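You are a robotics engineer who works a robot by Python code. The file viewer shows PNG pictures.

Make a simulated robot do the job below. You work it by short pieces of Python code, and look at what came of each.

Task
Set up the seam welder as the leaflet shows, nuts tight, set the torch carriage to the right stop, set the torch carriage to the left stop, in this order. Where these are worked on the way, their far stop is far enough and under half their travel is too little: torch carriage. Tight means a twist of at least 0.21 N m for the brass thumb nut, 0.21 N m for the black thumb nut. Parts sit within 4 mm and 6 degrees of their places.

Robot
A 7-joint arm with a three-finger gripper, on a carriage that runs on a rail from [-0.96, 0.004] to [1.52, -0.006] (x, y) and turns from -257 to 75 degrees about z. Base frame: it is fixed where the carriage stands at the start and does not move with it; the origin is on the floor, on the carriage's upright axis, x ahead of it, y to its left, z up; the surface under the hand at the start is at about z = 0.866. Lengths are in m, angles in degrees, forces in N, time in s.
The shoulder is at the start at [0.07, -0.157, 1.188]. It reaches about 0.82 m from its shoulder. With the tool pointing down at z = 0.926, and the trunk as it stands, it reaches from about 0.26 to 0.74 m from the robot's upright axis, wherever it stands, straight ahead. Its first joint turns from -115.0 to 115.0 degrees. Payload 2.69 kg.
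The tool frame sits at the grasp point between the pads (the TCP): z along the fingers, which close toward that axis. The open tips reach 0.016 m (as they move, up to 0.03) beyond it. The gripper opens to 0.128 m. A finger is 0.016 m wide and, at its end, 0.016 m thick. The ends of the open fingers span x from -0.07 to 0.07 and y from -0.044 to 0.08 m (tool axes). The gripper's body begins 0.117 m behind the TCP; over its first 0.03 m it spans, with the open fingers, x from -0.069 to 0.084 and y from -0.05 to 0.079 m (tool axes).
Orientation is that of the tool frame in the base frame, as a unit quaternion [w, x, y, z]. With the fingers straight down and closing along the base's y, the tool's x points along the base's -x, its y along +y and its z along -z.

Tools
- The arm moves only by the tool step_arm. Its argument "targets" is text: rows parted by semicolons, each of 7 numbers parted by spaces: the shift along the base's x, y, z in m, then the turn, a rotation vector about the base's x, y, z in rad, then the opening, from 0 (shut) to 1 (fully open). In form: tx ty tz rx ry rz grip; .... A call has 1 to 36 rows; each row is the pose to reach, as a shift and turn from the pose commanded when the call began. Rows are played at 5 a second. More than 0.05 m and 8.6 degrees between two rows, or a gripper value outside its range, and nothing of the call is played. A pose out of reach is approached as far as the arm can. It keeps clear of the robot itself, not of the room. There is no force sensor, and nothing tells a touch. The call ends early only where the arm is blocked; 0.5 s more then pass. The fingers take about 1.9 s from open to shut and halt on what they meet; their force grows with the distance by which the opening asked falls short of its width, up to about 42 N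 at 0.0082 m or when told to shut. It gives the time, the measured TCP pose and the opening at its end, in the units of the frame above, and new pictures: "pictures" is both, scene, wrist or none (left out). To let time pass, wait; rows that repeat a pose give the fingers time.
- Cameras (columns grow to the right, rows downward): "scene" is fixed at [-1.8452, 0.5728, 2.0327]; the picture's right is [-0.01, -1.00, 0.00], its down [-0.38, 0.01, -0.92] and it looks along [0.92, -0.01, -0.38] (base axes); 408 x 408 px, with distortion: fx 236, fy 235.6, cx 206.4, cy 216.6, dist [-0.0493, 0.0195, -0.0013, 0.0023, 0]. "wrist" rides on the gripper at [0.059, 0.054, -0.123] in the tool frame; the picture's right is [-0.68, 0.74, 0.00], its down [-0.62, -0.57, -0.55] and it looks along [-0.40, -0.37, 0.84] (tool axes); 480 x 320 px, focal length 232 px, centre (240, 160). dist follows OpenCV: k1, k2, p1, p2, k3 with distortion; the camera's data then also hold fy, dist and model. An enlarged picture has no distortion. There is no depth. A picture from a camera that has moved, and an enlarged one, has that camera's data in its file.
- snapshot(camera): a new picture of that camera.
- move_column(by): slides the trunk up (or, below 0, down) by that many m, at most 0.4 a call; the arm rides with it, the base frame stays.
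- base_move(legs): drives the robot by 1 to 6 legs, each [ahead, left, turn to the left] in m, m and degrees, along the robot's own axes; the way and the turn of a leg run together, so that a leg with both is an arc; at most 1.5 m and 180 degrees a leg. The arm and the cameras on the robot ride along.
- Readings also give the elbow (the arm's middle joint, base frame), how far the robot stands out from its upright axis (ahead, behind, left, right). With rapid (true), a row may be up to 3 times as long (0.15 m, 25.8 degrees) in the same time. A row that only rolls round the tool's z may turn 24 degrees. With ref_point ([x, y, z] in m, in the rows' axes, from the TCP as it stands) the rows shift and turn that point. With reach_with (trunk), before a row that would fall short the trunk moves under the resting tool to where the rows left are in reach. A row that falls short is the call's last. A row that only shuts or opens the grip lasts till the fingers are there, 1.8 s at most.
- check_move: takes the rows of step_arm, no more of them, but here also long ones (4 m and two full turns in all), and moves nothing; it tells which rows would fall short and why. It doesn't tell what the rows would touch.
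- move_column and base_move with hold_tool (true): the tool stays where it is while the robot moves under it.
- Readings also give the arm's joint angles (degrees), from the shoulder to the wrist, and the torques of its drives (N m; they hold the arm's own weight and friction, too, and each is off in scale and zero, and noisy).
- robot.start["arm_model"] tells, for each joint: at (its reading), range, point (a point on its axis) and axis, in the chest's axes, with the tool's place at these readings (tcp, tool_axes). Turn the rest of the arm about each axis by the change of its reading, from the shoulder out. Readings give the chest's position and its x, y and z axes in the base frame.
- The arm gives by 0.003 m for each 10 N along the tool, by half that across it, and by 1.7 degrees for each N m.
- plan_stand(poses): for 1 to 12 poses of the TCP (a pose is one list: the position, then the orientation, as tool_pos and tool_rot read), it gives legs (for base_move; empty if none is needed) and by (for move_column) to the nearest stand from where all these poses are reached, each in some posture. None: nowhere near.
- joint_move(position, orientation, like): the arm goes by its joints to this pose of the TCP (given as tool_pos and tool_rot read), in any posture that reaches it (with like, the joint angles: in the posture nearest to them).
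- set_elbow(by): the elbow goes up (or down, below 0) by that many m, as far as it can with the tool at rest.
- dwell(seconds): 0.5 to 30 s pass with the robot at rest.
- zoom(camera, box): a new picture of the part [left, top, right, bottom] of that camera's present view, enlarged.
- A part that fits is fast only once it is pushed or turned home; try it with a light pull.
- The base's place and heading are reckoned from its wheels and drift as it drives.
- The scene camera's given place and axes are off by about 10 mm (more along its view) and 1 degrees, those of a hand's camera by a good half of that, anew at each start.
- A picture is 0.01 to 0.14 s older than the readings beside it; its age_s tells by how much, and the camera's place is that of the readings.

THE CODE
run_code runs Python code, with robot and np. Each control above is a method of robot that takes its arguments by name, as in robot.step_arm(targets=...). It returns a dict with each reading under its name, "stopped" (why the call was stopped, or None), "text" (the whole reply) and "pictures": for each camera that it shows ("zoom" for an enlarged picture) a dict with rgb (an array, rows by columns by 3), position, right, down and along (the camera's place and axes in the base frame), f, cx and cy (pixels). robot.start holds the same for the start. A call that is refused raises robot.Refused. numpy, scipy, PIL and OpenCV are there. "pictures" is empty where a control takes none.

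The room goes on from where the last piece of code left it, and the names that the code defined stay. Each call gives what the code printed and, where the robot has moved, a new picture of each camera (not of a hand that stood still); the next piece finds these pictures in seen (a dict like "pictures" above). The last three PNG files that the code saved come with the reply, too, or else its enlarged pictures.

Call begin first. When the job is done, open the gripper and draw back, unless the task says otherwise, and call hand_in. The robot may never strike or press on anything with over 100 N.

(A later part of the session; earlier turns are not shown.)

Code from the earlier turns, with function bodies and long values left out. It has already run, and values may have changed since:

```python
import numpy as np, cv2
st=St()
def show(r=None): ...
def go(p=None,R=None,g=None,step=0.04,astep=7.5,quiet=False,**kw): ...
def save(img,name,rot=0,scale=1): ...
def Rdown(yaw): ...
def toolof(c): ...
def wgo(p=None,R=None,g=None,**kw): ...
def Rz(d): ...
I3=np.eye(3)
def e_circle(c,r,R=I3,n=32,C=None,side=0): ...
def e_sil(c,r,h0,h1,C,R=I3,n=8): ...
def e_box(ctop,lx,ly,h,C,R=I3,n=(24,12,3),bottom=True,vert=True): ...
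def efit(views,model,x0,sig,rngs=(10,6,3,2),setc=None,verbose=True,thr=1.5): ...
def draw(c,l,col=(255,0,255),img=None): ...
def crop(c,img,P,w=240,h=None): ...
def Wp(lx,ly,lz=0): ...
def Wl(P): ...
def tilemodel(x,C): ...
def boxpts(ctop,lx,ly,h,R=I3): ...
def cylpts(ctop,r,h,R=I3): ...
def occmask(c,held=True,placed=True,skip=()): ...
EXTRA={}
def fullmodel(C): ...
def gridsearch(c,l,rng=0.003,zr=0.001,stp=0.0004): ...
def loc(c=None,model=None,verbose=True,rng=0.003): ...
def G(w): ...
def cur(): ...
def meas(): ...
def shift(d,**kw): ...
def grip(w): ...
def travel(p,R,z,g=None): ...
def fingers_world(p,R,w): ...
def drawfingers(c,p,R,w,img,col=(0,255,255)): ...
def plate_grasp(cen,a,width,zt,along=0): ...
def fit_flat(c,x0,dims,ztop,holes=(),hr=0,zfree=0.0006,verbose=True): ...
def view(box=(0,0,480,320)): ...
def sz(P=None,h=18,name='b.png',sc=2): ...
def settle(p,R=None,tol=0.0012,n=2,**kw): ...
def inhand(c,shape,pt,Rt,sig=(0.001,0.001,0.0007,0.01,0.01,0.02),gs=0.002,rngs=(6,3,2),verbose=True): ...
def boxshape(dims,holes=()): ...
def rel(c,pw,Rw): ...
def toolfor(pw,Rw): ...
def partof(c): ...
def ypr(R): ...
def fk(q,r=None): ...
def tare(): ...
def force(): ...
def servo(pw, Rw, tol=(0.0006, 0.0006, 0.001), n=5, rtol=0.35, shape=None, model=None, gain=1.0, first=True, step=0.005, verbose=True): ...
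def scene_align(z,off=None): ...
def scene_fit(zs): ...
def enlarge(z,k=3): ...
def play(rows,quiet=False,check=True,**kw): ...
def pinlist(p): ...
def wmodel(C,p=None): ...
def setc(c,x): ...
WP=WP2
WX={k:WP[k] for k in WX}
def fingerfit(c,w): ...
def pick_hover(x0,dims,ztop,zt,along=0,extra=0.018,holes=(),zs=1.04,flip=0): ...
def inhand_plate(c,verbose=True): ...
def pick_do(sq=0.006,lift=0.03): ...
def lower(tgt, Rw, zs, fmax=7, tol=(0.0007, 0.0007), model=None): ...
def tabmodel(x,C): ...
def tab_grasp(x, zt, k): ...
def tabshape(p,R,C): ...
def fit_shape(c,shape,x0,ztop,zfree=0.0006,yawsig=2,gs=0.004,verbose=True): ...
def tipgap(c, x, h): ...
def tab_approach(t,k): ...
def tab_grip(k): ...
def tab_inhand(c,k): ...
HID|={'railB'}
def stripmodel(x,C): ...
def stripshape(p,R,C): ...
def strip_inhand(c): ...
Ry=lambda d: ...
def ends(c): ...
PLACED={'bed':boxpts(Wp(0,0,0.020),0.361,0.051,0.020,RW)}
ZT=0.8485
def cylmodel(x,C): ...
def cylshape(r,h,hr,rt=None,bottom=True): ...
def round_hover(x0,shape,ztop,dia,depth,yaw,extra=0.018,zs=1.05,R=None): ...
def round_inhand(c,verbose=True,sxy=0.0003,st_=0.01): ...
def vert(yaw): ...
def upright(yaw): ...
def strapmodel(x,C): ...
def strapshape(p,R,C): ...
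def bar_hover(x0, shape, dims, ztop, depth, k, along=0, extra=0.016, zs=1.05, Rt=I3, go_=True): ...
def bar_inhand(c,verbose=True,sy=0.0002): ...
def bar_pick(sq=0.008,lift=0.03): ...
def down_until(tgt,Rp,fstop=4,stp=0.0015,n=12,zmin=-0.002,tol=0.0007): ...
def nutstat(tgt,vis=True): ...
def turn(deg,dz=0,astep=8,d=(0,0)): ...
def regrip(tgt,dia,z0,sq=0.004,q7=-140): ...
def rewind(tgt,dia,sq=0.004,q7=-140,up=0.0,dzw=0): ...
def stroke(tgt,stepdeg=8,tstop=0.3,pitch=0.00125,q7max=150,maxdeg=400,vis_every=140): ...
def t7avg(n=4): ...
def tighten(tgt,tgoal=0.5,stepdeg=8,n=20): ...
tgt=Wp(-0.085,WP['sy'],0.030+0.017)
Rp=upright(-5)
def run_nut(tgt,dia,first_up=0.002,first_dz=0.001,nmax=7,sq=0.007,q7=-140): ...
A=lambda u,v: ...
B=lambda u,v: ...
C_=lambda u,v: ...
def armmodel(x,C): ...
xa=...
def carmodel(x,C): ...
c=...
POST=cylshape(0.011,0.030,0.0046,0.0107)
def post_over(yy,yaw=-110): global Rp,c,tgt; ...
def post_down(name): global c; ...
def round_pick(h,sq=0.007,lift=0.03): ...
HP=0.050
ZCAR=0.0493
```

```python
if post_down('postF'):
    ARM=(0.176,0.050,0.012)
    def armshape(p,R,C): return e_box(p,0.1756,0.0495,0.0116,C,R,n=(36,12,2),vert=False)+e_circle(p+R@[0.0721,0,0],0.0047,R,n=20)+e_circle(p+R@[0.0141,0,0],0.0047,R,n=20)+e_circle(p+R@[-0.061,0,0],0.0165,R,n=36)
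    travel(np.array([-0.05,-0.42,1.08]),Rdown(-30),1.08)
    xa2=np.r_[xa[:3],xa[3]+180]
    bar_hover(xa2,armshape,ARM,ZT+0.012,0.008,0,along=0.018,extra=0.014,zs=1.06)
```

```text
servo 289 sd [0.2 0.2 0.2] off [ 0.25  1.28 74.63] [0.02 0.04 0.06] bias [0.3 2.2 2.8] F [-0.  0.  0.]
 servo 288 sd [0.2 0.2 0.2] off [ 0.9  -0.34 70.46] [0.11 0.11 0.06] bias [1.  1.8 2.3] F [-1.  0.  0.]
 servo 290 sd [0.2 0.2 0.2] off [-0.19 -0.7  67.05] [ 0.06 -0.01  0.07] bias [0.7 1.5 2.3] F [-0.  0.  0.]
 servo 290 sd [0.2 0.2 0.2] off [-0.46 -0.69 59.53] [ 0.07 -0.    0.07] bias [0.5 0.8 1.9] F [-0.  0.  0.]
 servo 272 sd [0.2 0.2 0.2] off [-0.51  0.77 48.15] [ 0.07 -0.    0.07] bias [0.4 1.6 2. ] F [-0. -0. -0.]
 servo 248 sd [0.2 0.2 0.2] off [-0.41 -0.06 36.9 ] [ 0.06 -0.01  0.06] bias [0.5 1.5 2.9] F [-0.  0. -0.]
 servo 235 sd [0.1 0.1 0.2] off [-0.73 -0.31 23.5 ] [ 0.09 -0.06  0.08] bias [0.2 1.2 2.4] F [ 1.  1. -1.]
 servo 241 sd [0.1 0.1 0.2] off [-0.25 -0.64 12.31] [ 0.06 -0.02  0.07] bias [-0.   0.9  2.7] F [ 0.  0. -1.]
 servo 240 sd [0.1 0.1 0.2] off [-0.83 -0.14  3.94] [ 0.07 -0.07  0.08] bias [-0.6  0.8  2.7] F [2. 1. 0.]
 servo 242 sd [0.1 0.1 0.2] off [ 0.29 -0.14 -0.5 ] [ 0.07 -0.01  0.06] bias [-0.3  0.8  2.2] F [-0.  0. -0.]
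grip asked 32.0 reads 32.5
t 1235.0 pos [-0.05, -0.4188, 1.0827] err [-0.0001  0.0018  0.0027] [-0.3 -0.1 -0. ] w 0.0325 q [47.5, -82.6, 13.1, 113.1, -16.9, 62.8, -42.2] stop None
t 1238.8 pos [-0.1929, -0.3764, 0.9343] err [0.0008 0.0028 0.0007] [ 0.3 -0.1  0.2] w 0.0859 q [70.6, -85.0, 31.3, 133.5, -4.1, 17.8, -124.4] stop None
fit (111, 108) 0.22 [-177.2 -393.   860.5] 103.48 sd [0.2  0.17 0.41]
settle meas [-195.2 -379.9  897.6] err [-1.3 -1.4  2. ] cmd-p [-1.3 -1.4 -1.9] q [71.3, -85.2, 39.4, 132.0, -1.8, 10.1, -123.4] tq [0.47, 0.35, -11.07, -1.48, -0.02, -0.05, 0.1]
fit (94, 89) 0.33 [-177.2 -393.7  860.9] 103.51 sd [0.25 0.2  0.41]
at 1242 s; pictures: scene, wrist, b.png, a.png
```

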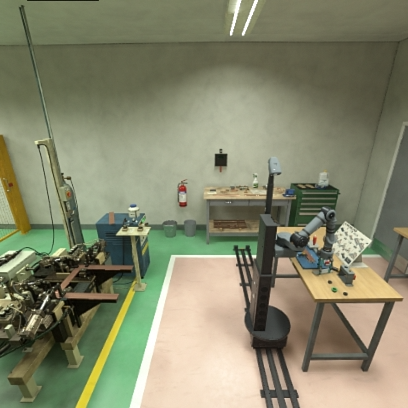

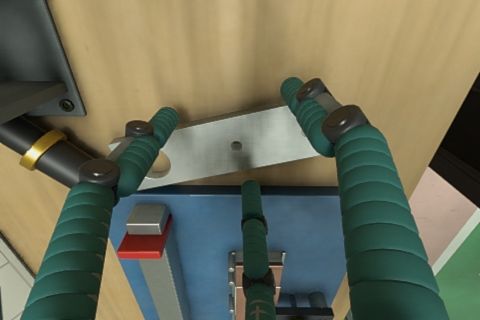

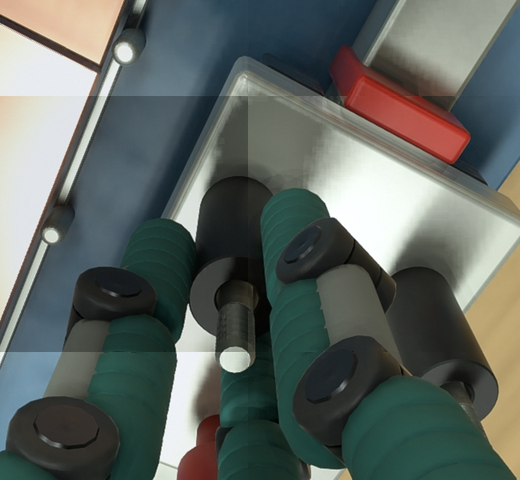

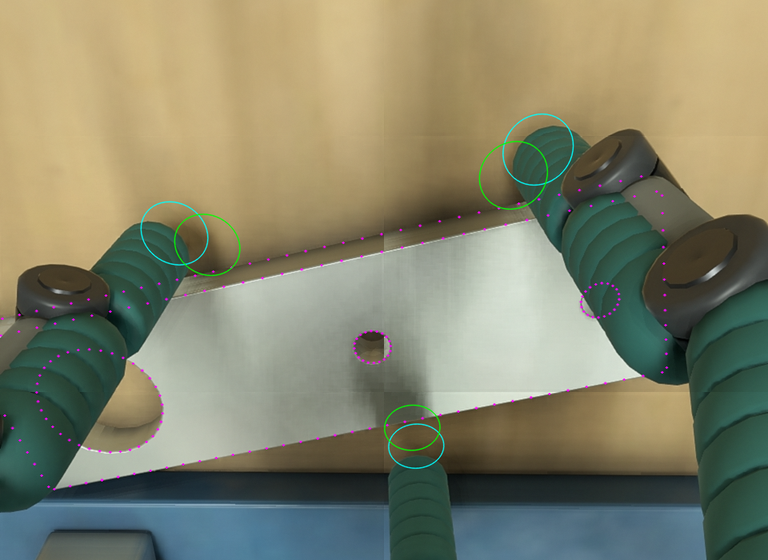

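```python
bar_pick(sq=0.010)
wgo(cur()[0]+[0,-0.03,0.17],step=0.03)
wgo([-0.05,-0.44,1.08],step=0.03)
turn(-193.7,astep=6)
Rp=Rz(-90+WX['yaw']);tgt=Wp(0.130,-0.0609,ZCAR+HP+0.012)
p,R=toolfor(tgt+[0,0,0.045],Rp);st.bias=np.zeros(3);st.Rb=I3
travel(p,R,1.08);tare()
c=loc(view());bar_inhand(c)
c=servo(tgt+[0,0,0.027],Rp,tol=(.0005,.0005,.001),step=0.01,n=8,rtol=0.3);bar_inhand(c);tare()
save(draw(c,fullmodel(c['position']),(255,255,0),c.get('img'))[:1000,300:1700],'a.png',0,0.8)
```

```text
settle meas [-192.9 -378.2  881.8] err [0.9 0.9 0.7] cmd-p [0. 0. 0.] q [69.5, -83.8, 39.9, 133.1, -1.2, 8.2, -122.6] tq [0.48, -0.12, -10.76, -1.25, -0.03, -0.12, 0.16]
F [ 0. -0.  1.]
fit (90, 84) 0.29 [-177.8 -392.3  859.2] 103.52 sd [0.27 0.23 0.42]
d [ 0.5062  0.5602 -2.5914]
grip asked 62.0 reads 70.7
inhand (73, 70) 0.31 [-18.07 -10.92 -22.99   0.21  -0.01  -0.09] exp y -11.00 rot [ 0.21 -0.01 -0.09] sd [0.23 0.17 0.33 0.33 0.4  0.22]
w 0.0707
t 1248.9 pos [-0.1949, -0.4088, 1.0826] err [-0.0017  0.0007  0.0015] [ 0.3 -0.   0.1] w 0.0707 q [59.2, -70.6, 6.3, 120.5, -16.8, 62.4, -139.5] stop None
t 1250.4 pos [-0.0495, -0.4398, 1.0808] err [0.0003 0.0008 0.0008] [0.2 0.1 0.2] w 0.0707 q [40.8, -73.3, 13.1, 111.4, -17.7, 65.3, -119.3] stop None
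t 1261.9 pos [0.2719, -0.4353, 1.0441] err [ 0.0019 -0.0005  0.0005] [-0.2 -0.1  0.1] w 0.0707 q [-0.3, -60.3, 40.7, 73.3, -22.2, 77.9, 98.5] stop None
loc (221, 211) 0.14 p [ 271.5 -435.3 1044.2] v-m [-0.3 -0.2  0.1] [ 0.08 -0.02 -0.05] v-c [ 1.7 -0.6  0.7] [-0.08 -0.15  0.04] sd [0.16 0.2  0.28]
inhand (84, 81) 0.29 [-18.04 -11.04 -22.93   0.25  -0.08   0.03] exp y -11.00 rot [ 0.46 -0.09 -0.06] sd [0.19 0.16 0.34 0.35 0.35 0.19]
 servo 223 sd [0.1 0.2 0.3] off [ 1.3  -0.57  1.68] [-0.2   0.03  0.07] bias [ 1.3 -0.5  1.7] F [-0. -0. -2.]
 servo 220 sd [0.1 0.2 0.2] off [-0.08  0.33 -0.04] [-0.2   0.04  0.09] bias [ 1.3 -0.1  1.7] F [-0. -0. -2.]
inhand (81, 76) 0.22 [-18.01 -11.01 -22.61   0.16  -0.02   0.01] exp y -11.00 rot [ 0.61 -0.11 -0.05] sd [0.2  0.16 0.34 0.33 0.33 0.17]
at 1265 s; pictures: scene, wrist, a.png
```

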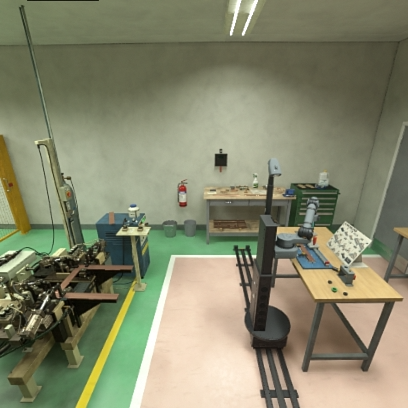

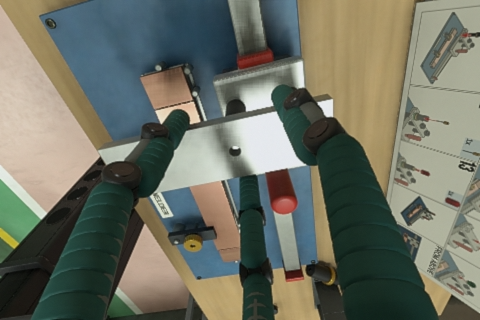

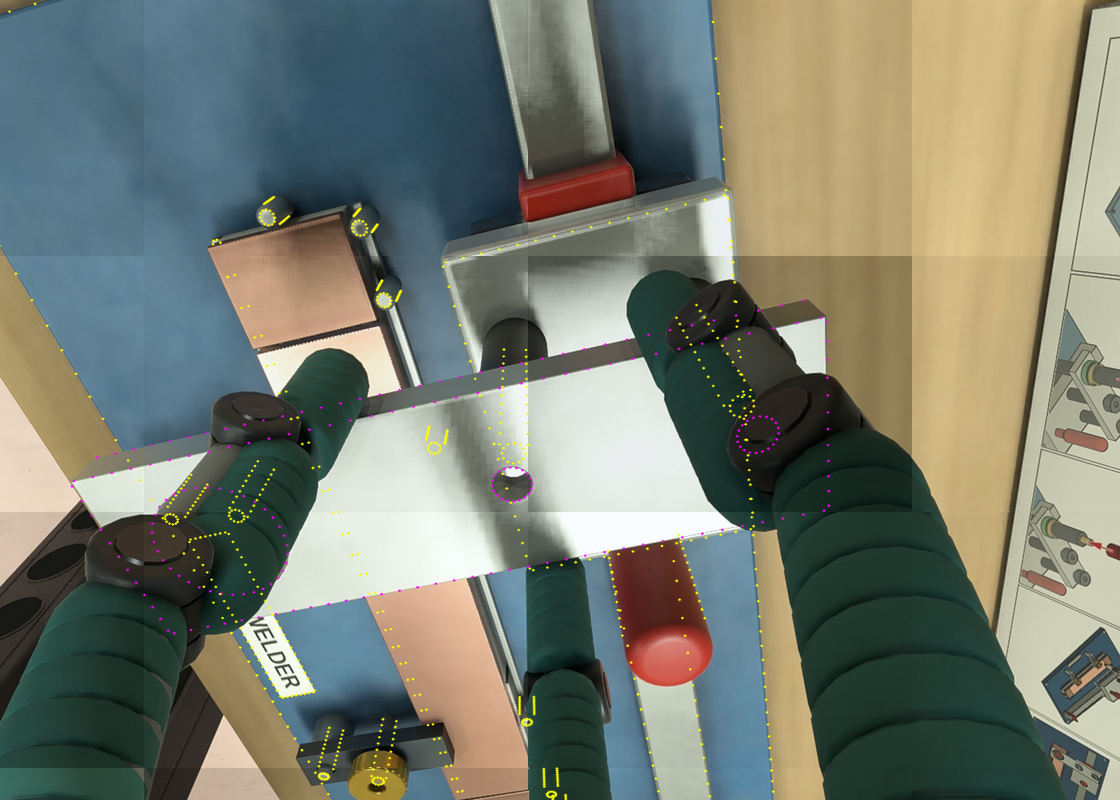

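```python
c=lower(tgt,Rp,[0.0235,0.0205,0.017,0.011,0.005,0.0],fmax=9,tol=(0.0006,0.0006))
if partof(c)[0][2]-tgt[2]<0.0025:
    grip(0.080);st.held=None
    shift([0,0,0.05],step=0.01);go(g=1.0,quiet=True)
    PLACED['arm']=boxpts(tgt,*ARM,Rp)
    c=loc(view());c['occ2']=None;xarm=fit_shape(c,armshape,[*tgt,-90.26],tgt[2],0.001);print(Wl(xarm[:3])*1000)
    save(c['img'][100:900,400:1600],'a.png',0,0.8)
else: save(c['rgb'][200:800,650:1300],'a.png')
```

```text
servo 222 sd [0.1 0.2 0.2] off [ 0.24  0.05 23.36] [-0.23 -0.12  0.11] bias [ 1.5 -0.4  1.5] F [-0. -0. -0.]
 servo 221 sd [0.1 0.1 0.3] off [ 0.03 -0.17 19.78] [-0.23 -0.12  0.11] bias [ 1.3 -0.6  0.8] F [ 0.  0. -1.]
 servo 217 sd [0.1 0.1 0.2] off [ 0.21  0.54 17.47] [-0.23 -0.12  0.1 ] bias [1.4 0.1 1.3] F [ 0. -0. -1.]
 servo 212 sd [0.1 0.1 0.2] off [ 0.07  0.51 10.55] [-0.22 -0.12  0.1 ] bias [1.3 0.1 0.8] F [ 0. -0. -1.]
 servo 212 sd [0.1 0.1 0.2] off [-0.17  0.51  5.37] [-0.23 -0.12  0.1 ] bias [1.1 0.1 1.2] F [ 0.  0. -1.]
 servo 220 sd [0.1 0.1 0.2] off [-0.56  0.55  0.18] [-0.23 -0.14  0.1 ] bias [0.7 0.1 1.4] F [ 1. -0. -1.]
grip asked 80.0 reads 79.5
loc (302, 288) 0.16 p [ 268.6 -433.9 1047.7] v-m [ 0.3 -0.4  1.6] [0.01 0.04 0.1 ] v-c [-0.   0.3  0.7] [-0.2   0.03  0.11] sd [0.16 0.19 0.28]
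fit (168, 163) 0.30 [ 258.  -416.   974.6] -90.04 sd [0.11 0.09 0.23]
[129.1088 -60.3295 110.2851]
at 1277 s; pictures: scene, wrist, a.png
```

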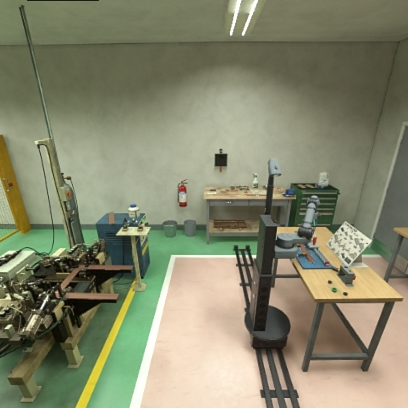

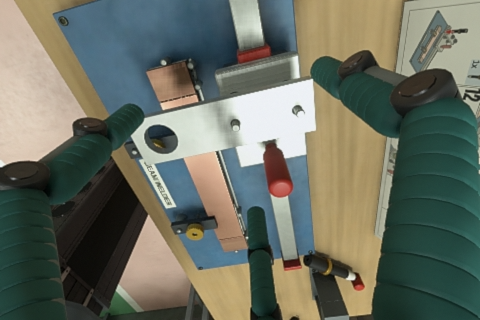

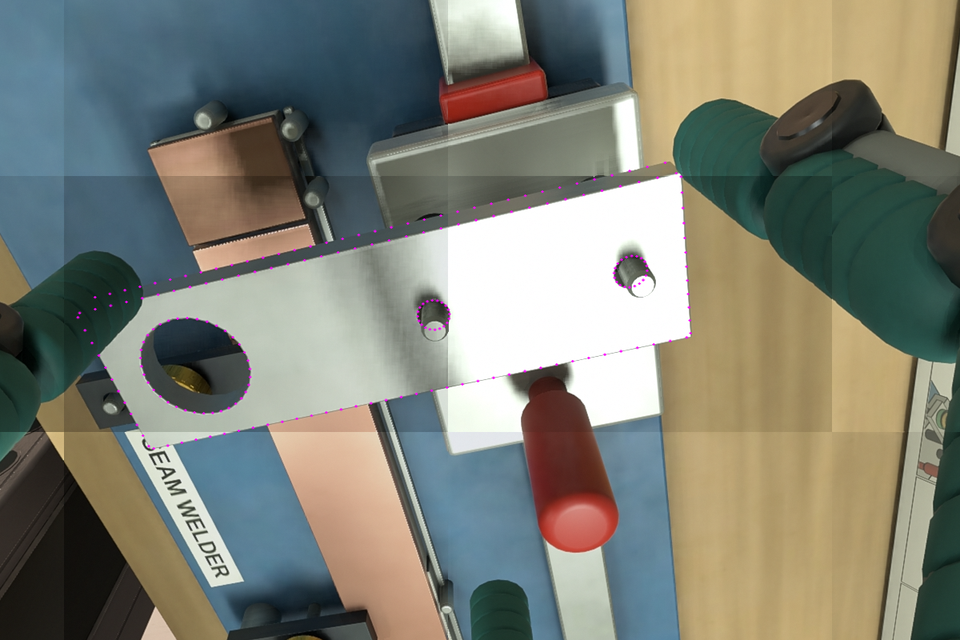

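```python
import inspect
show()
```

```text
t 1277.4 pos [0.2685, -0.4336, 1.0461] err [-0.0003  0.0007 -0.001 ] [-0.2 -0.   0. ] w 0.1275 q [1.0, -61.9, 40.9, 72.0, -23.1, 79.7, 98.3] stop None
at 1277 s; pictures: none, as the robot has not moved
```

```python
NUTK=cylshape(0.0150,0.016,0.0043,0.0145)
print(st.held)
st.held=None
round_hover((-0.3212,-0.386),NUTK,0.865,0.030,0.010,-60,zs=1.08)
```

```text
None
t 1282.4 pos [-0.3228, -0.387, 0.9418] err [-0.0017  0.0001  0.0027] [0.2 0.  0.2] w 0.0601 q [75.5, -64.4, 29.4, 128.0, -6.6, 26.4, -48.3] stop None
fit (70, 53) 0.49 [-320.9 -385.5  865.1] -0.0 sd [0.13 0.25 0.57]
settle meas [-320.5 -385.3  901.2] err [ 0.4  0.2 -0.1] cmd-p [ 1.2 -1.2 -3.1] q [76.0, -65.2, 37.5, 128.0, -4.0, 16.9, -45.8] tq [-0.27, -0.08, -11.19, -2.01, 0.07, -0.12, 0.12]
fit (54, 45) 0.30 [-320.9 -386.6  865. ] 0.0 sd [0.12 0.29 0.52]
at 1286 s; pictures: scene, wrist, a.png
```

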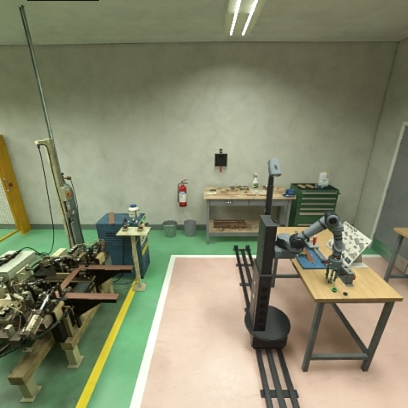

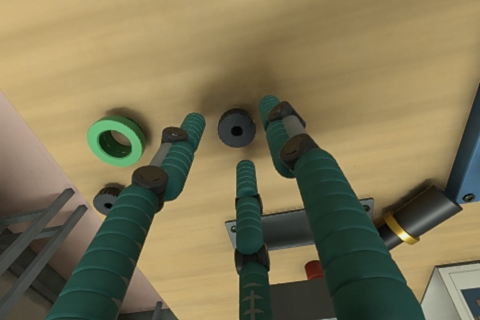

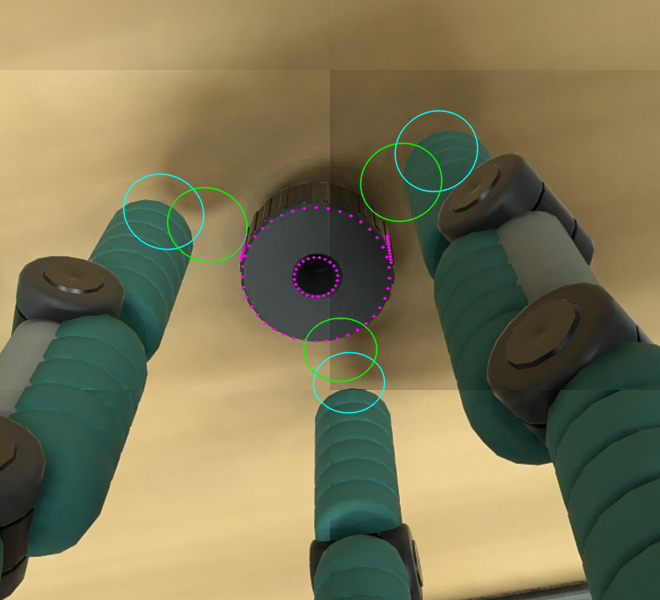

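```python
NUTK=cylshape(0.0153,0.016,0.0046,0.0149)
st.pk['shape']=NUTK
round_pick(0.016,sq=0.007)
print(st.pt, st.Rt)
```

```text
settle meas [-321. -386.  883.] err [-0.1  0.6 -1.1] cmd-p [ 1.8 -0.8 -1. ] q [76.0, -65.3, 41.0, 127.3, -3.2, 13.6, -44.8] tq [0.12, 0.24, -11.65, -1.49, 0.06, -0.07, 0.03]
F [ 0. -0. -1.]
fit (73, 55) 0.56 [-321.4 -385.2  864.4] -0.0 sd [0.17 0.37 0.79]
d [-0.5137  0.692   0.3436]
grip asked 35.0 reads 35.4
grip asked 23.0 reads 29.6
inhand (35, 22) 0.69 pt [-0.   -0.01 19.07] d [-0.   -0.01  0.26] drot [-0.02  0.04 -0.  ] tilt [-0.04 -0.02]
w 0.0296
[-0.     -0.      0.0191] [[-0.5     0.866  -0.0008]
 [ 0.866   0.5    -0.0003]
 [ 0.0001 -0.0008 -1.    ]]
at 1292 s; pictures: scene, wrist, b.png
```

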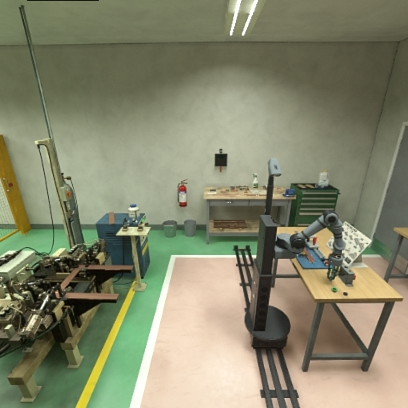

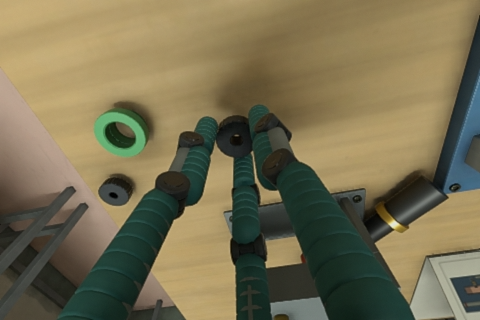

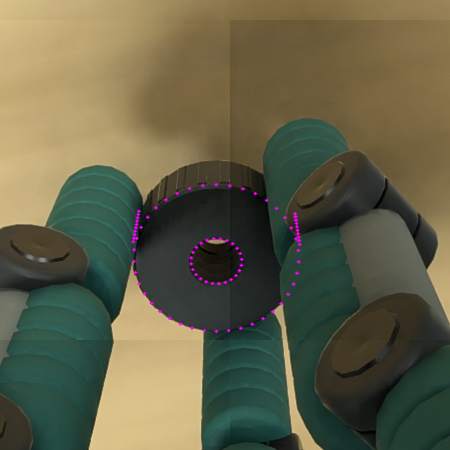

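```python
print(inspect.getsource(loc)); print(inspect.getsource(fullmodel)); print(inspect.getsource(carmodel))
print(HID, list(EXTRA.keys()))
Rp=upright(85)
tgt=Wp(0.130,-0.133,0.127)
p,R=toolfor(tgt+[0,0,0.04],Rp)
print(p)
travel(p,R,1.08)
print(st.r['chest'] if 'chest' in st.r else [k for k in st.r.keys()])
c=loc(view())
img=c['img'] if 'img' in c else c['rgb']
save(img,'a.png',scale=0.7)
```

```text
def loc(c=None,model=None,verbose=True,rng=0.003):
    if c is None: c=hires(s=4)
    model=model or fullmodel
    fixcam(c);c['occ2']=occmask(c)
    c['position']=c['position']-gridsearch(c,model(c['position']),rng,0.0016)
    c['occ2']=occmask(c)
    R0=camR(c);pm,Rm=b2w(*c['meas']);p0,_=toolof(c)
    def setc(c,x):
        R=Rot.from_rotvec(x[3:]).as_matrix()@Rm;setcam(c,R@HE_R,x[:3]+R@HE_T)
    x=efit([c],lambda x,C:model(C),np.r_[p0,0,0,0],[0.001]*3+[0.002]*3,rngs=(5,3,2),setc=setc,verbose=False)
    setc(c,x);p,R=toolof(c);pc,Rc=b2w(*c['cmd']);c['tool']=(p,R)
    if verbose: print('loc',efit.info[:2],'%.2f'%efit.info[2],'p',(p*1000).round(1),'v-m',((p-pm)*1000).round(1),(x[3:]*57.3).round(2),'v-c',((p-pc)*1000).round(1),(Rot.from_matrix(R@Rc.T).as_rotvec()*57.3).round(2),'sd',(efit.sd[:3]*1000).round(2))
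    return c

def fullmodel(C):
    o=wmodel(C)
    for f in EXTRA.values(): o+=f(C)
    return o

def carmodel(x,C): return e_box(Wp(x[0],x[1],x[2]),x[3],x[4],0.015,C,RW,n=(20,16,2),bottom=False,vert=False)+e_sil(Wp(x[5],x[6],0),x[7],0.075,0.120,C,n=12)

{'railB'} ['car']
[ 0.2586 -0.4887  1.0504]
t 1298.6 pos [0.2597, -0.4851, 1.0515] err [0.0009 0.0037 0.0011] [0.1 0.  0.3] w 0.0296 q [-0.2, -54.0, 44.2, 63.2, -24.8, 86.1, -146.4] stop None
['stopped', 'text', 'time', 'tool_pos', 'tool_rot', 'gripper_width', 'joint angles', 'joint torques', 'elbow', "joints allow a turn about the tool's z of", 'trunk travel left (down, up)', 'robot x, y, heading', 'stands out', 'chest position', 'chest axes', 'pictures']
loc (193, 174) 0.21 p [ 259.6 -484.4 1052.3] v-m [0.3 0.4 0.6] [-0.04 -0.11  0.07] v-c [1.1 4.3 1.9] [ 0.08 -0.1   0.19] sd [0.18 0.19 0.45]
at 1299 s; pictures: scene, wrist, a.png
```

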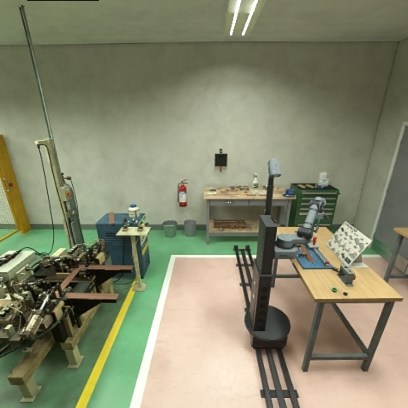

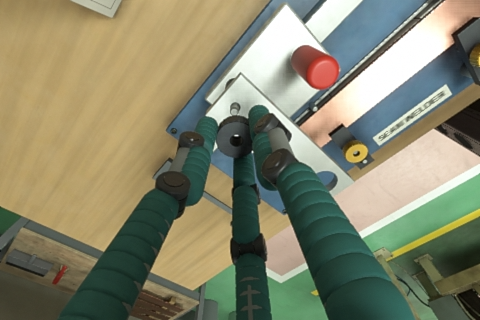

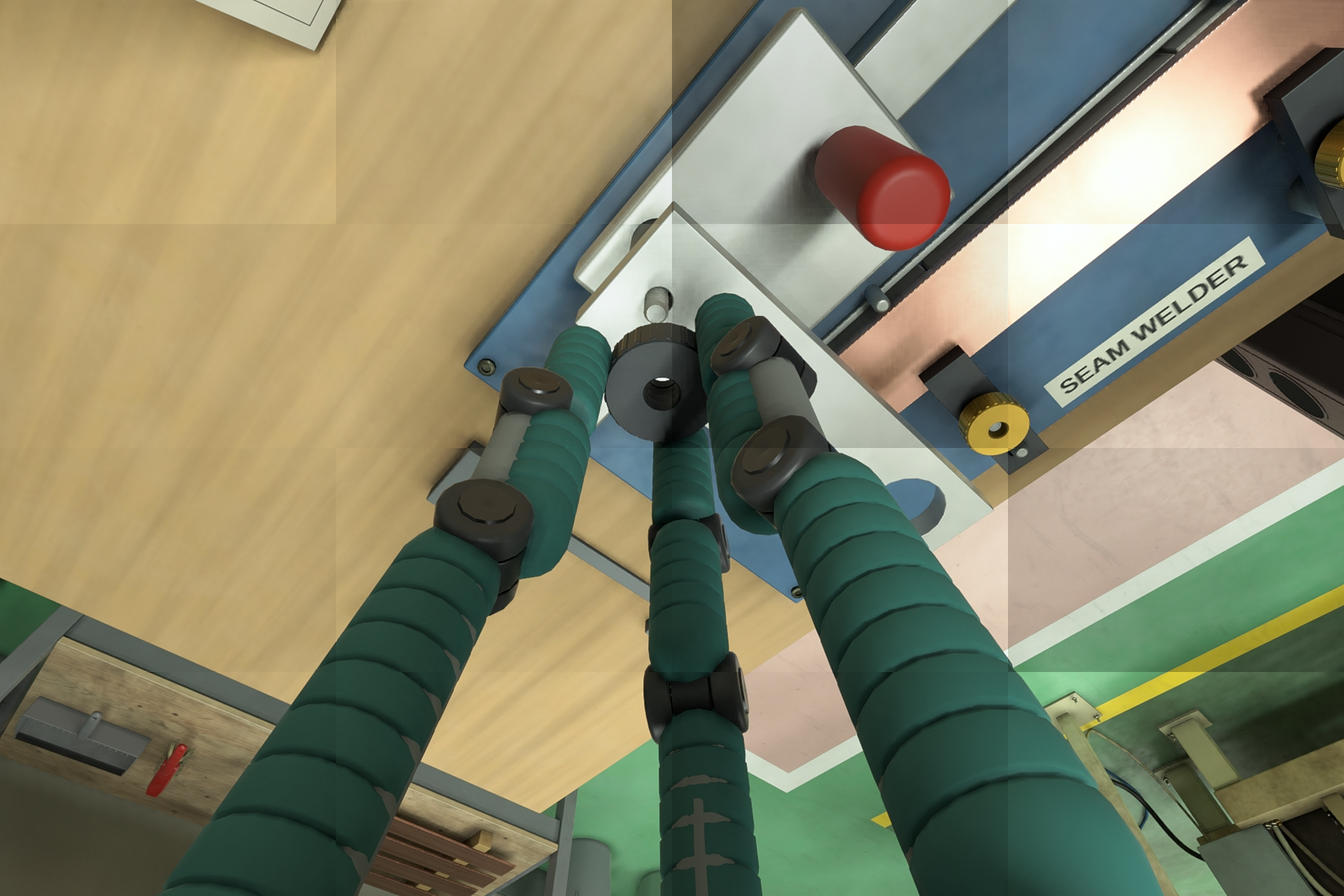

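```python
m=fullmodel(c['position'])+e_circle(Wp(0.130,-0.133,0.123),0.004,I3,24)+e_sil(Wp(0.130,-0.133,0),0.004,0.111,0.123,c['position'],n=6)
img=draw(c,m)
save(img[200:800,650:1400],'a.png')
```

```text
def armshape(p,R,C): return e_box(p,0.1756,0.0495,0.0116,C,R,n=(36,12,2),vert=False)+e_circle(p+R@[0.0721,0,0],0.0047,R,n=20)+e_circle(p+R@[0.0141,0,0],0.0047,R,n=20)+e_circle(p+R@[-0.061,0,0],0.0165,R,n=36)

at 1299 s; pictures: a.png
```

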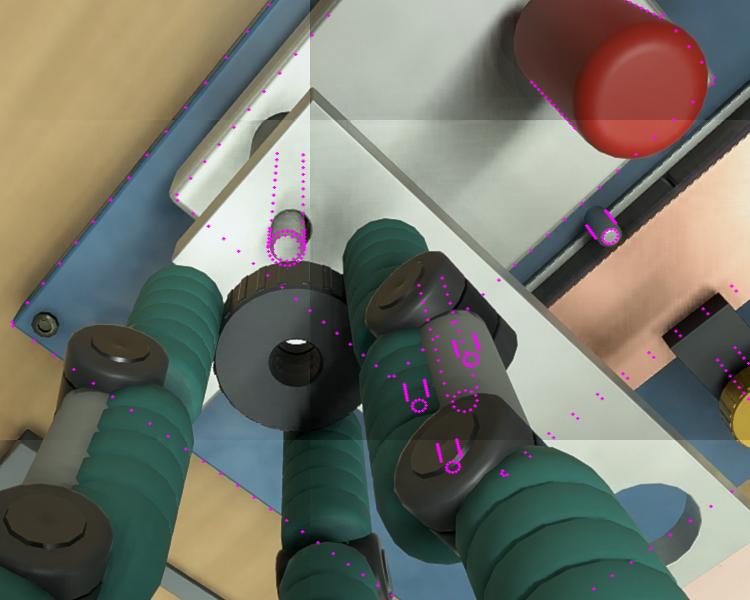

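```python
print(PLACED.keys())
st.bias=np.array([0.001,0.004,0.002]);st.Rb=I3
Rp=upright(75)
c=servo(tgt+[0,0,0.017],Rp)
round_inhand(c)
tare()
c=down_until(tgt,Rp,fstop=4,n=11)
save(c['rgb'][200:800,650:1400],'a.png')
```

```text
dict_keys(['bed', 'spR', 'spL', 'strapL', 'strapR', 'nutL', 'nutR', 'postB', 'postF', 'arm'])
 servo 144 sd [0.2 0.2 0.4] off [ 0.42 -2.22 -0.75] [ 0.   -0.01  0.15] bias [1.4 1.8 1.2] F [ -0.   0. -12.]
 servo 144 sd [0.2 0.2 0.4] off [ 0.53 -0.82  0.42] [ 0.   -0.01  0.16] bias [1.9 1.  1.7] F [ -1.   0. -11.]
 servo 143 sd [0.2 0.2 0.4] off [-0.41  0.16  1.22] [ 0.   -0.01  0.16] bias [1.5 1.1 2.5] F [ -1.   0. -10.]
 servo 145 sd [0.2 0.2 0.4] off [-0.38  0.08 -0.07] [ 0.   -0.01  0.15] bias [1.2 1.  2.4] F [ -0.   0. -11.]
inhand (34, 28) 0.50 pt [ 0.13 -0.15 19.21] d [ 0.13 -0.15  0.14] drot [-0.01  0.03 -0.  ] tilt [-0.07 -0.03]
 servo 141 sd [0.2 0.2 0.4] off [-0.25 -0.17 14.55] [-0.03  0.    0.15] bias [1.2 1.  1.7] F [-0. -0. -0.]
 servo 141 sd [0.2 0.2 0.4] off [-0.24 -0.22 13.32] [-0.02 -0.    0.16] bias [1.2 0.9 1.9] F [ 0.  0. -0.]
 servo 145 sd [0.2 0.2 0.4] off [-0.23 -0.27 12.08] [-0.03  0.    0.15] bias [1.2 0.9 2.2] F [-0.  0.  0.]
 servo 147 sd [0.2 0.2 0.4] off [-0.63 -0.44 10.17] [-0.02  0.01  0.16] bias [0.8 0.7 1.8] F [ 0.  0. -0.]
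 servo 147 sd [0.2 0.2 0.4] off [-0.8  -0.17  8.58] [-0.03 -0.05  0.16] bias [0.6 1.  1.7] F [1. 1. 1.]
 servo 137 sd [0.2 0.2 0.4] off [-0.8  -0.27  7.15] [-0.03 -0.    0.15] bias [-0.2  0.9  1.8] F [ 1.  0. -0.]
 servo 138 sd [0.2 0.2 0.4] off [-0.15 -0.02  5.25] [0.01 0.05 0.18] bias [-0.3  1.1  1.4] F [-0.  1. -0.]
 servo 144 sd [0.2 0.2 0.4] off [-0.07 -0.01  5.18] [-0.    0.13  0.19] bias [-0.2  1.1  2.8] F [-2.  0.  3.]
 servo 130 sd [0.2 0.2 0.4] off [-0.17 -0.04  5.18] [-0.    0.05  0.21] bias [-0.3  1.1  4.3] F [-3. -0.  7.]
at 1314 s; pictures: scene, wrist, a.png
```

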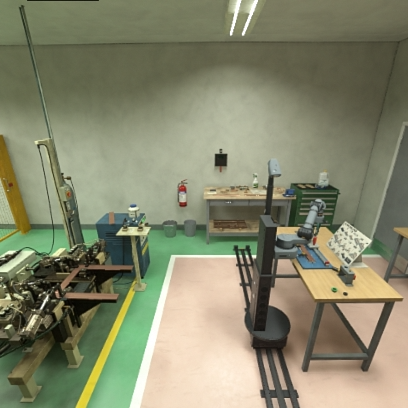

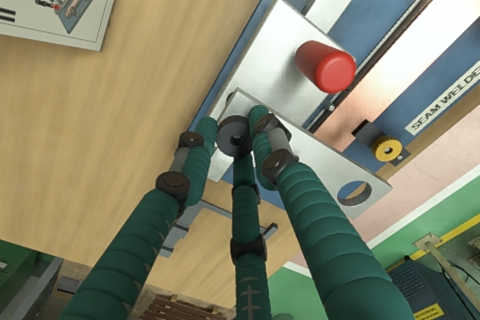

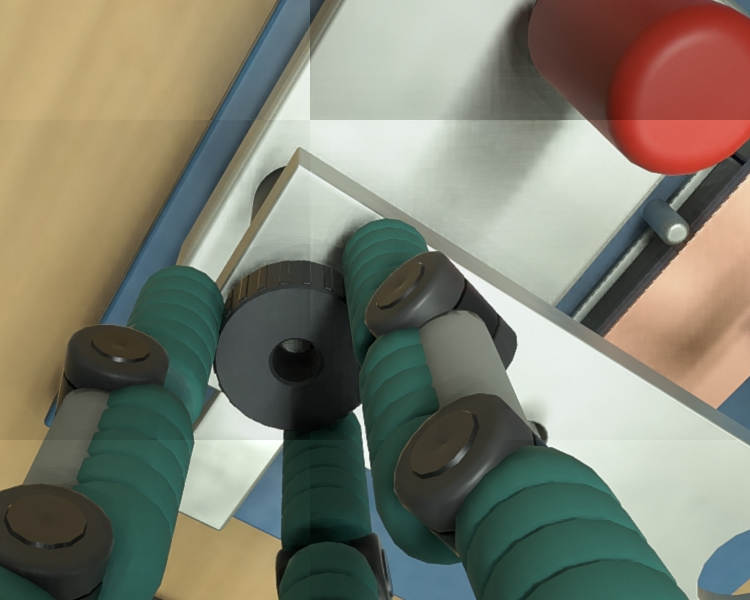

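```python
shift([0,0,0.0008])
r_=stroke(tgt,8,tstop=0.32)
c,off=nutstat(tgt)
save(c['rgb'][100:900,550:1500],'a.png')
```

```text
yaw -69 q7 10 n 135 sdz 0.3 off [-0.2  0.2  5.1] bias [-0.   1.1  3.7] rot [-0.1  0.1  0.1] F [-2. -0.  2.] t7 0.12 w 0.0291
t7 mean 0.14 max 0.19 280
yaw 155 q7 145 n 202 sdz 0.3 off [-0.  -0.7  4.4] bias [-0.3  0.1  3.6] rot [ 0.1 -0.1 -0.1] F [ 0. -1.  4.] t7 0.1 w 0.0291
at 1334 s; pictures: scene, wrist, a.png
```

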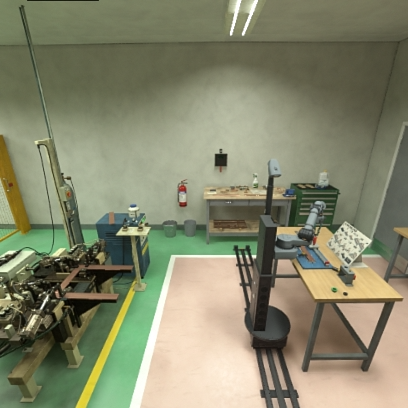

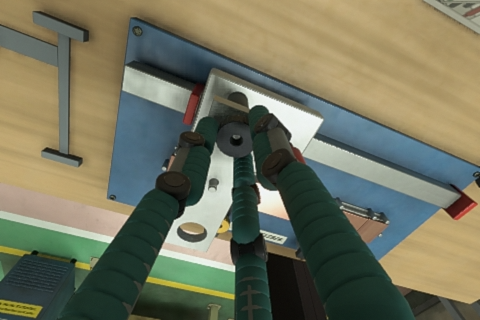

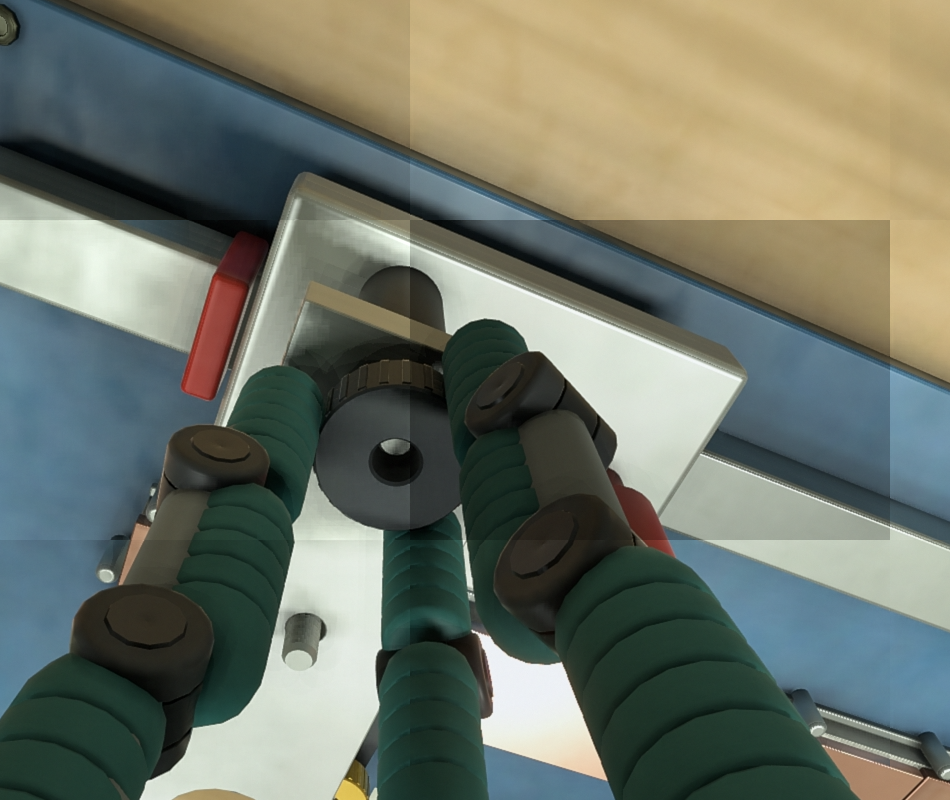

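```python
r_=run_nut(tgt,0.030,first_up=0.0015,first_dz=0.001,nmax=3)
print(r_)
c,off=nutstat(tgt)
save(c['rgb'][100:900,550:1500],'a.png',scale=0.8)
```

```text
grip asked 40.0 reads 39.5
grip asked 23.0 reads 29.2
inhand (30, 21) 0.64 pt [-0.21  0.09 18.78] d [-0.21  0.09 -0.43] drot [-0.08  0.07 -0.  ] tilt [-0.14 -0.11]
yaw 80 q7 -139 n 157 sdz 0.4 off [-0.2  0.3  5.7] bias [-0.2  1.   1.9] rot [0.1 0.1 0. ] F [-0.  0. -0.] t7 0.03 w 0.0292
yaw 160 q7 140 n 190 sdz 0.3 off [-0.3 -0.4  5. ] bias [-0.2  0.6  2.1] rot [-0.2 -0.1  0.2] F [-0. -0.  1.] t7 0.1 w 0.0292
t7 mean 0.14 max 0.21 288
grip asked 40.0 reads 40.2
grip asked 23.0 reads 29.2
inhand (31, 21) 0.53 pt [-0.18  0.12 18.65] d [-0.18  0.12 -0.13] drot [-0.04  0.03  0.  ] tilt [-0.18 -0.15]
yaw 80 q7 -138 n 155 sdz 0.4 off [-0.3  0.3  4.5] bias [-0.2  1.2  1.5] rot [-0.3  0.   0. ] F [-0. -0. -0.] t7 0.13 w 0.0292
yaw 160 q7 140 n 207 sdz 0.3 off [-0.4 -0.8  3.6] bias [-0.2  0.2  1.5] rot [ 0.1 -0.1 -0.1] F [-3.  2. -7.] t7 0.16 w 0.0286
t7 mean 0.15 max 0.20 288
grip asked 40.0 reads 39.9
grip asked 23.0 reads 29.7
inhand (30, 23) 0.50 pt [-0.11  0.04 18.68] d [-0.11  0.04  0.03] drot [-0.08  0.07 -0.  ] tilt [-0.25 -0.22]
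yaw 81 q7 -139 n 157 sdz 0.4 off [-0.3  0.3  3.8] bias [-1.1  1.1  1.7] rot [ 0.1 -0.   0.1] F [-0.  0. -0.] t7 0.08 w 0.0297
yaw 160 q7 140 n 194 sdz 0.3 off [-0.3 -0.6  3. ] bias [-1.   0.4  1.8] rot [ 0.  0. -0.] F [-0. -2. -2.] t7 0.08 w 0.0297
t7 mean 0.14 max 0.21 288
False
yaw 153 q7 148 n 193 sdz 0.3 off [-0.2 -0.6  2.8] bias [-0.9  0.3  1.6] rot [0.1 0.  0.1] F [-1. -0. -3.] t7 0.04 w 0.0297
at 1438 s; pictures: scene, wrist, a.png
```

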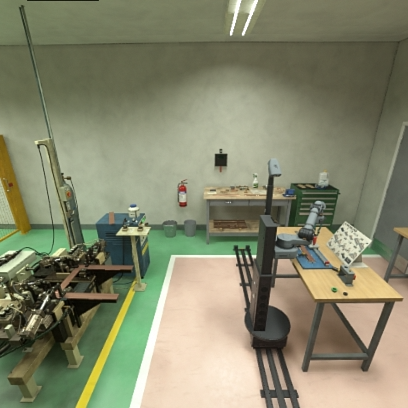

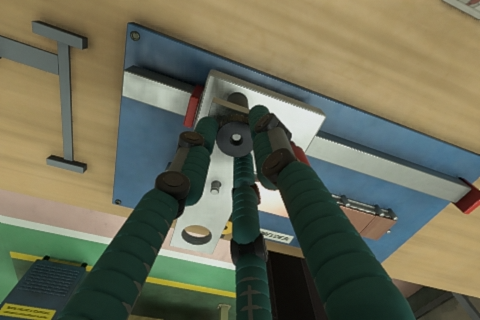

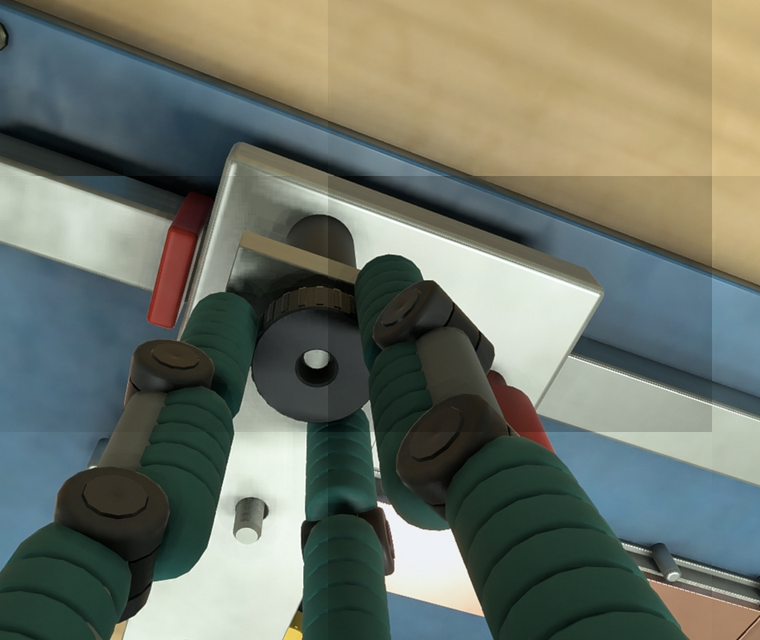

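```python
r_=run_nut(tgt,0.030,first_up=0.0,first_dz=0.0,nmax=4)
print(r_)
c,off=nutstat(tgt)
save(c['rgb'][100:900,550:1500],'a.png',scale=0.8)
```

```text
grip asked 40.0 reads 40.1
grip asked 23.0 reads 28.9
inhand (29, 22) 0.42 pt [-0.12  0.08 18.94] d [-0.12  0.08  0.26] drot [-0.07  0.04  0.  ] tilt [-0.29 -0.29]
yaw 81 q7 -139 n 156 sdz 0.4 off [-0.2  0.2  2.4] bias [-1.  -0.5  1.5] rot [0.1 0.1 0.1] F [-3.  0. -0.] t7 0.09 w 0.0289
yaw 160 q7 142 n 194 sdz 0.3 off [-0.1  0.1  1.9] bias [-0.8 -0.3  1.9] rot [-0.3  0.2  0.1] F [-4. -3.  1.] t7 0.16 w 0.0289
t7 mean 0.15 max 0.22 288
grip asked 40.0 reads 40.2
grip asked 23.0 reads 29.1
inhand (27, 21) 0.44 pt [-0.04  0.04 19.31] d [-0.04  0.04  0.37] drot [-0.03  0.01 -0.  ] tilt [-0.29 -0.32]
yaw 82 q7 -140 n 166 sdz 0.4 off [-0.2  0.3  1.6] bias [-1.   1.2  0.7] rot [-0.2  0.1  0. ] F [-0. -0.  1.] t7 0.11 w 0.0291
t7 [0.18, 0.28, 0.25, 0.33] after 32
yaw 50 q7 -109 n 103 sdz 0.3 off [-0.   0.3  1.7] bias [-0.8  1.1  0.8] rot [-0.   0.3  0.3] F [-2.  1. -6.] t7 0.25 w 0.0291
True
yaw 50 q7 -109 n 103 sdz 0.3 off [0.  0.2 1.5] bias [-0.7  1.   0.6] rot [0.1 0.3 0.3] F [-2.  1. -5.] t7 0.21 w 0.0291
at 1488 s; pictures: scene, wrist, a.png
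```

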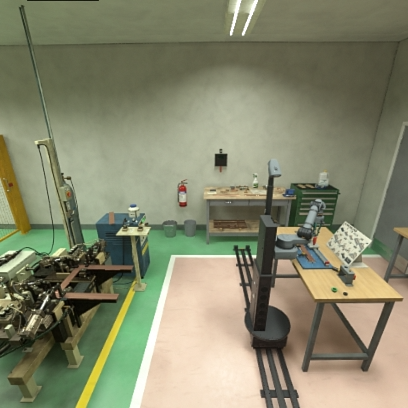

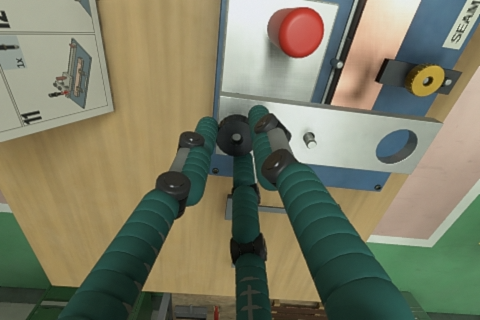

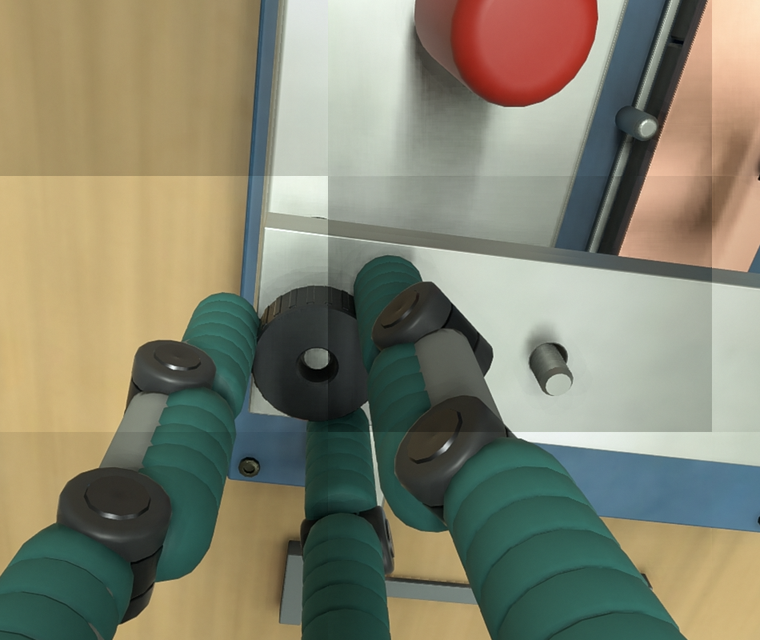

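```python
shift([0,0,-0.001])
c,off=tighten(tgt,tgoal=0.54,stepdeg=6,n=36)
save(c['rgb'][100:900,550:1500],'a.png',scale=0.8)
```

```text
[0.22, 0.23, 0.28, 0.28, 0.3, 0.28, 0.32, 0.28, 0.29, 0.32, 0.34, 0.35, 0.35, 0.41, 0.38, 0.42, 0.43, 0.43, 0.44, 0.48, 0.49, 0.52, 0.55, 0.34, 0.15, 0.31, 0.48, 0.76]
yaw -117 q7 58 n 198 sdz 0.3 off [ 0.  -0.1  2.4] bias [-0.8  0.9  2.5] rot [-0.   0.1  1.3] F [-3.  0. -4.] t7 0.81 w 0.0295
at 1546 s; pictures: scene, wrist, a.png
```

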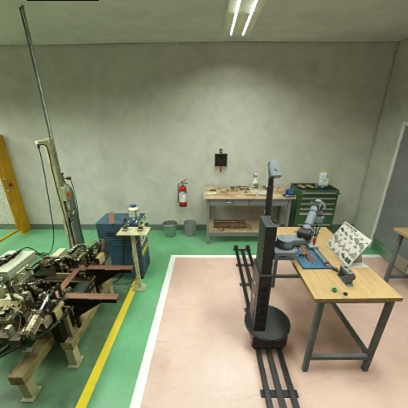

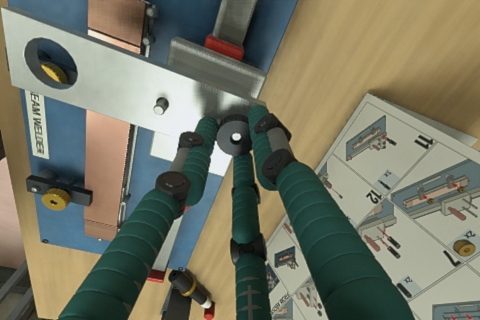

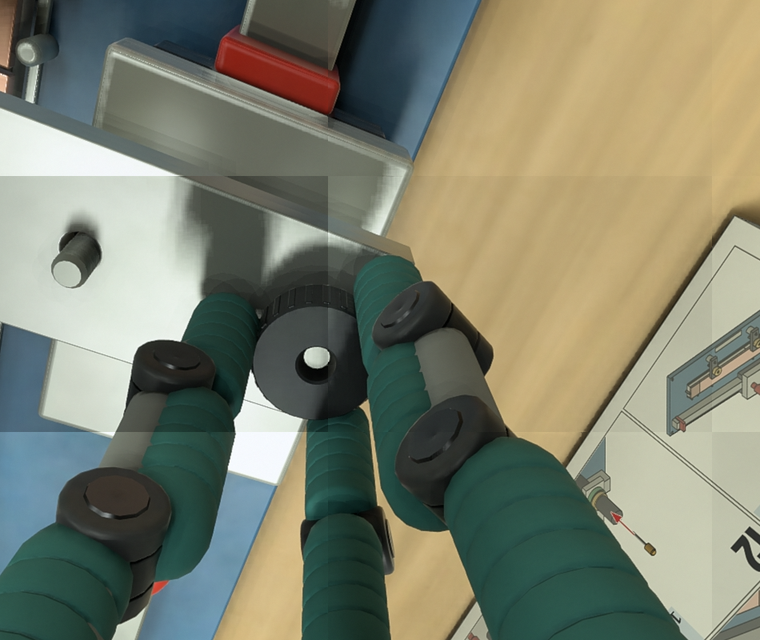

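```python
round_inhand(c)
grip(0.040)
c=loc(view(),verbose=False)
x=fit_shape(c,NUTK,np.r_[tgt[:2],0,0],tgt[2]+0.001,zfree=0.002,yawsig=0.01);print((x[:3]-tgt)*1000)
save(c['img'][300:800,700:1200],'a.png',scale=1.6)
regrip(tgt,0.030,toolof(c)[0][2]-0.001,0.007,q7=20)
print('t7',t7avg(4))
c0=view((200,90,280,170))
c,off=tighten(tgt,tgoal=0.5,stepdeg=3,n=14)
save(c['rgb'][300:800,700:1200],'b.png',scale=1.6)
```

```text
inhand (26, 22) 0.51 pt [-0.01  0.   19.82] d [-0.01  0.    0.5 ] drot [-0.03  0.01 -0.  ] tilt [-0.31 -0.35]
grip asked 40.0 reads 39.5
fit (0, 0) 9.00 [ 254.9 -490.3  992.3] 0.0 sd [2. 2. 2.]
[-3.7 -1.6  1. ]
grip asked 23.0 reads 28.9
inhand (24, 17) 0.52 pt [-0.03  0.09 19.83] d [-0.03  0.09  0.02] drot [ 0.04 -0.02 -0.  ] tilt [-0.29 -0.31]
yaw -78 q7 20 n 142 sdz 0.3 off [0.8 0.5 2.7] bias [1.  1.5 3.4] rot [-0.4 -0.4  0.2] F [-0.  0.  1.] t7 0.11 w 0.0289
t7 0.095
[0.42, 0.55, 0.61]
yaw -86 q7 28 n 162 sdz 0.3 off [ 0.  -0.2  1. ] bias [0.4 0.8 1.6] rot [-0.   0.1  1.1] F [-0.  1. -6.] t7 0.53 w 0.0295
at 1563 s; pictures: scene, wrist, a.png, b.png
```

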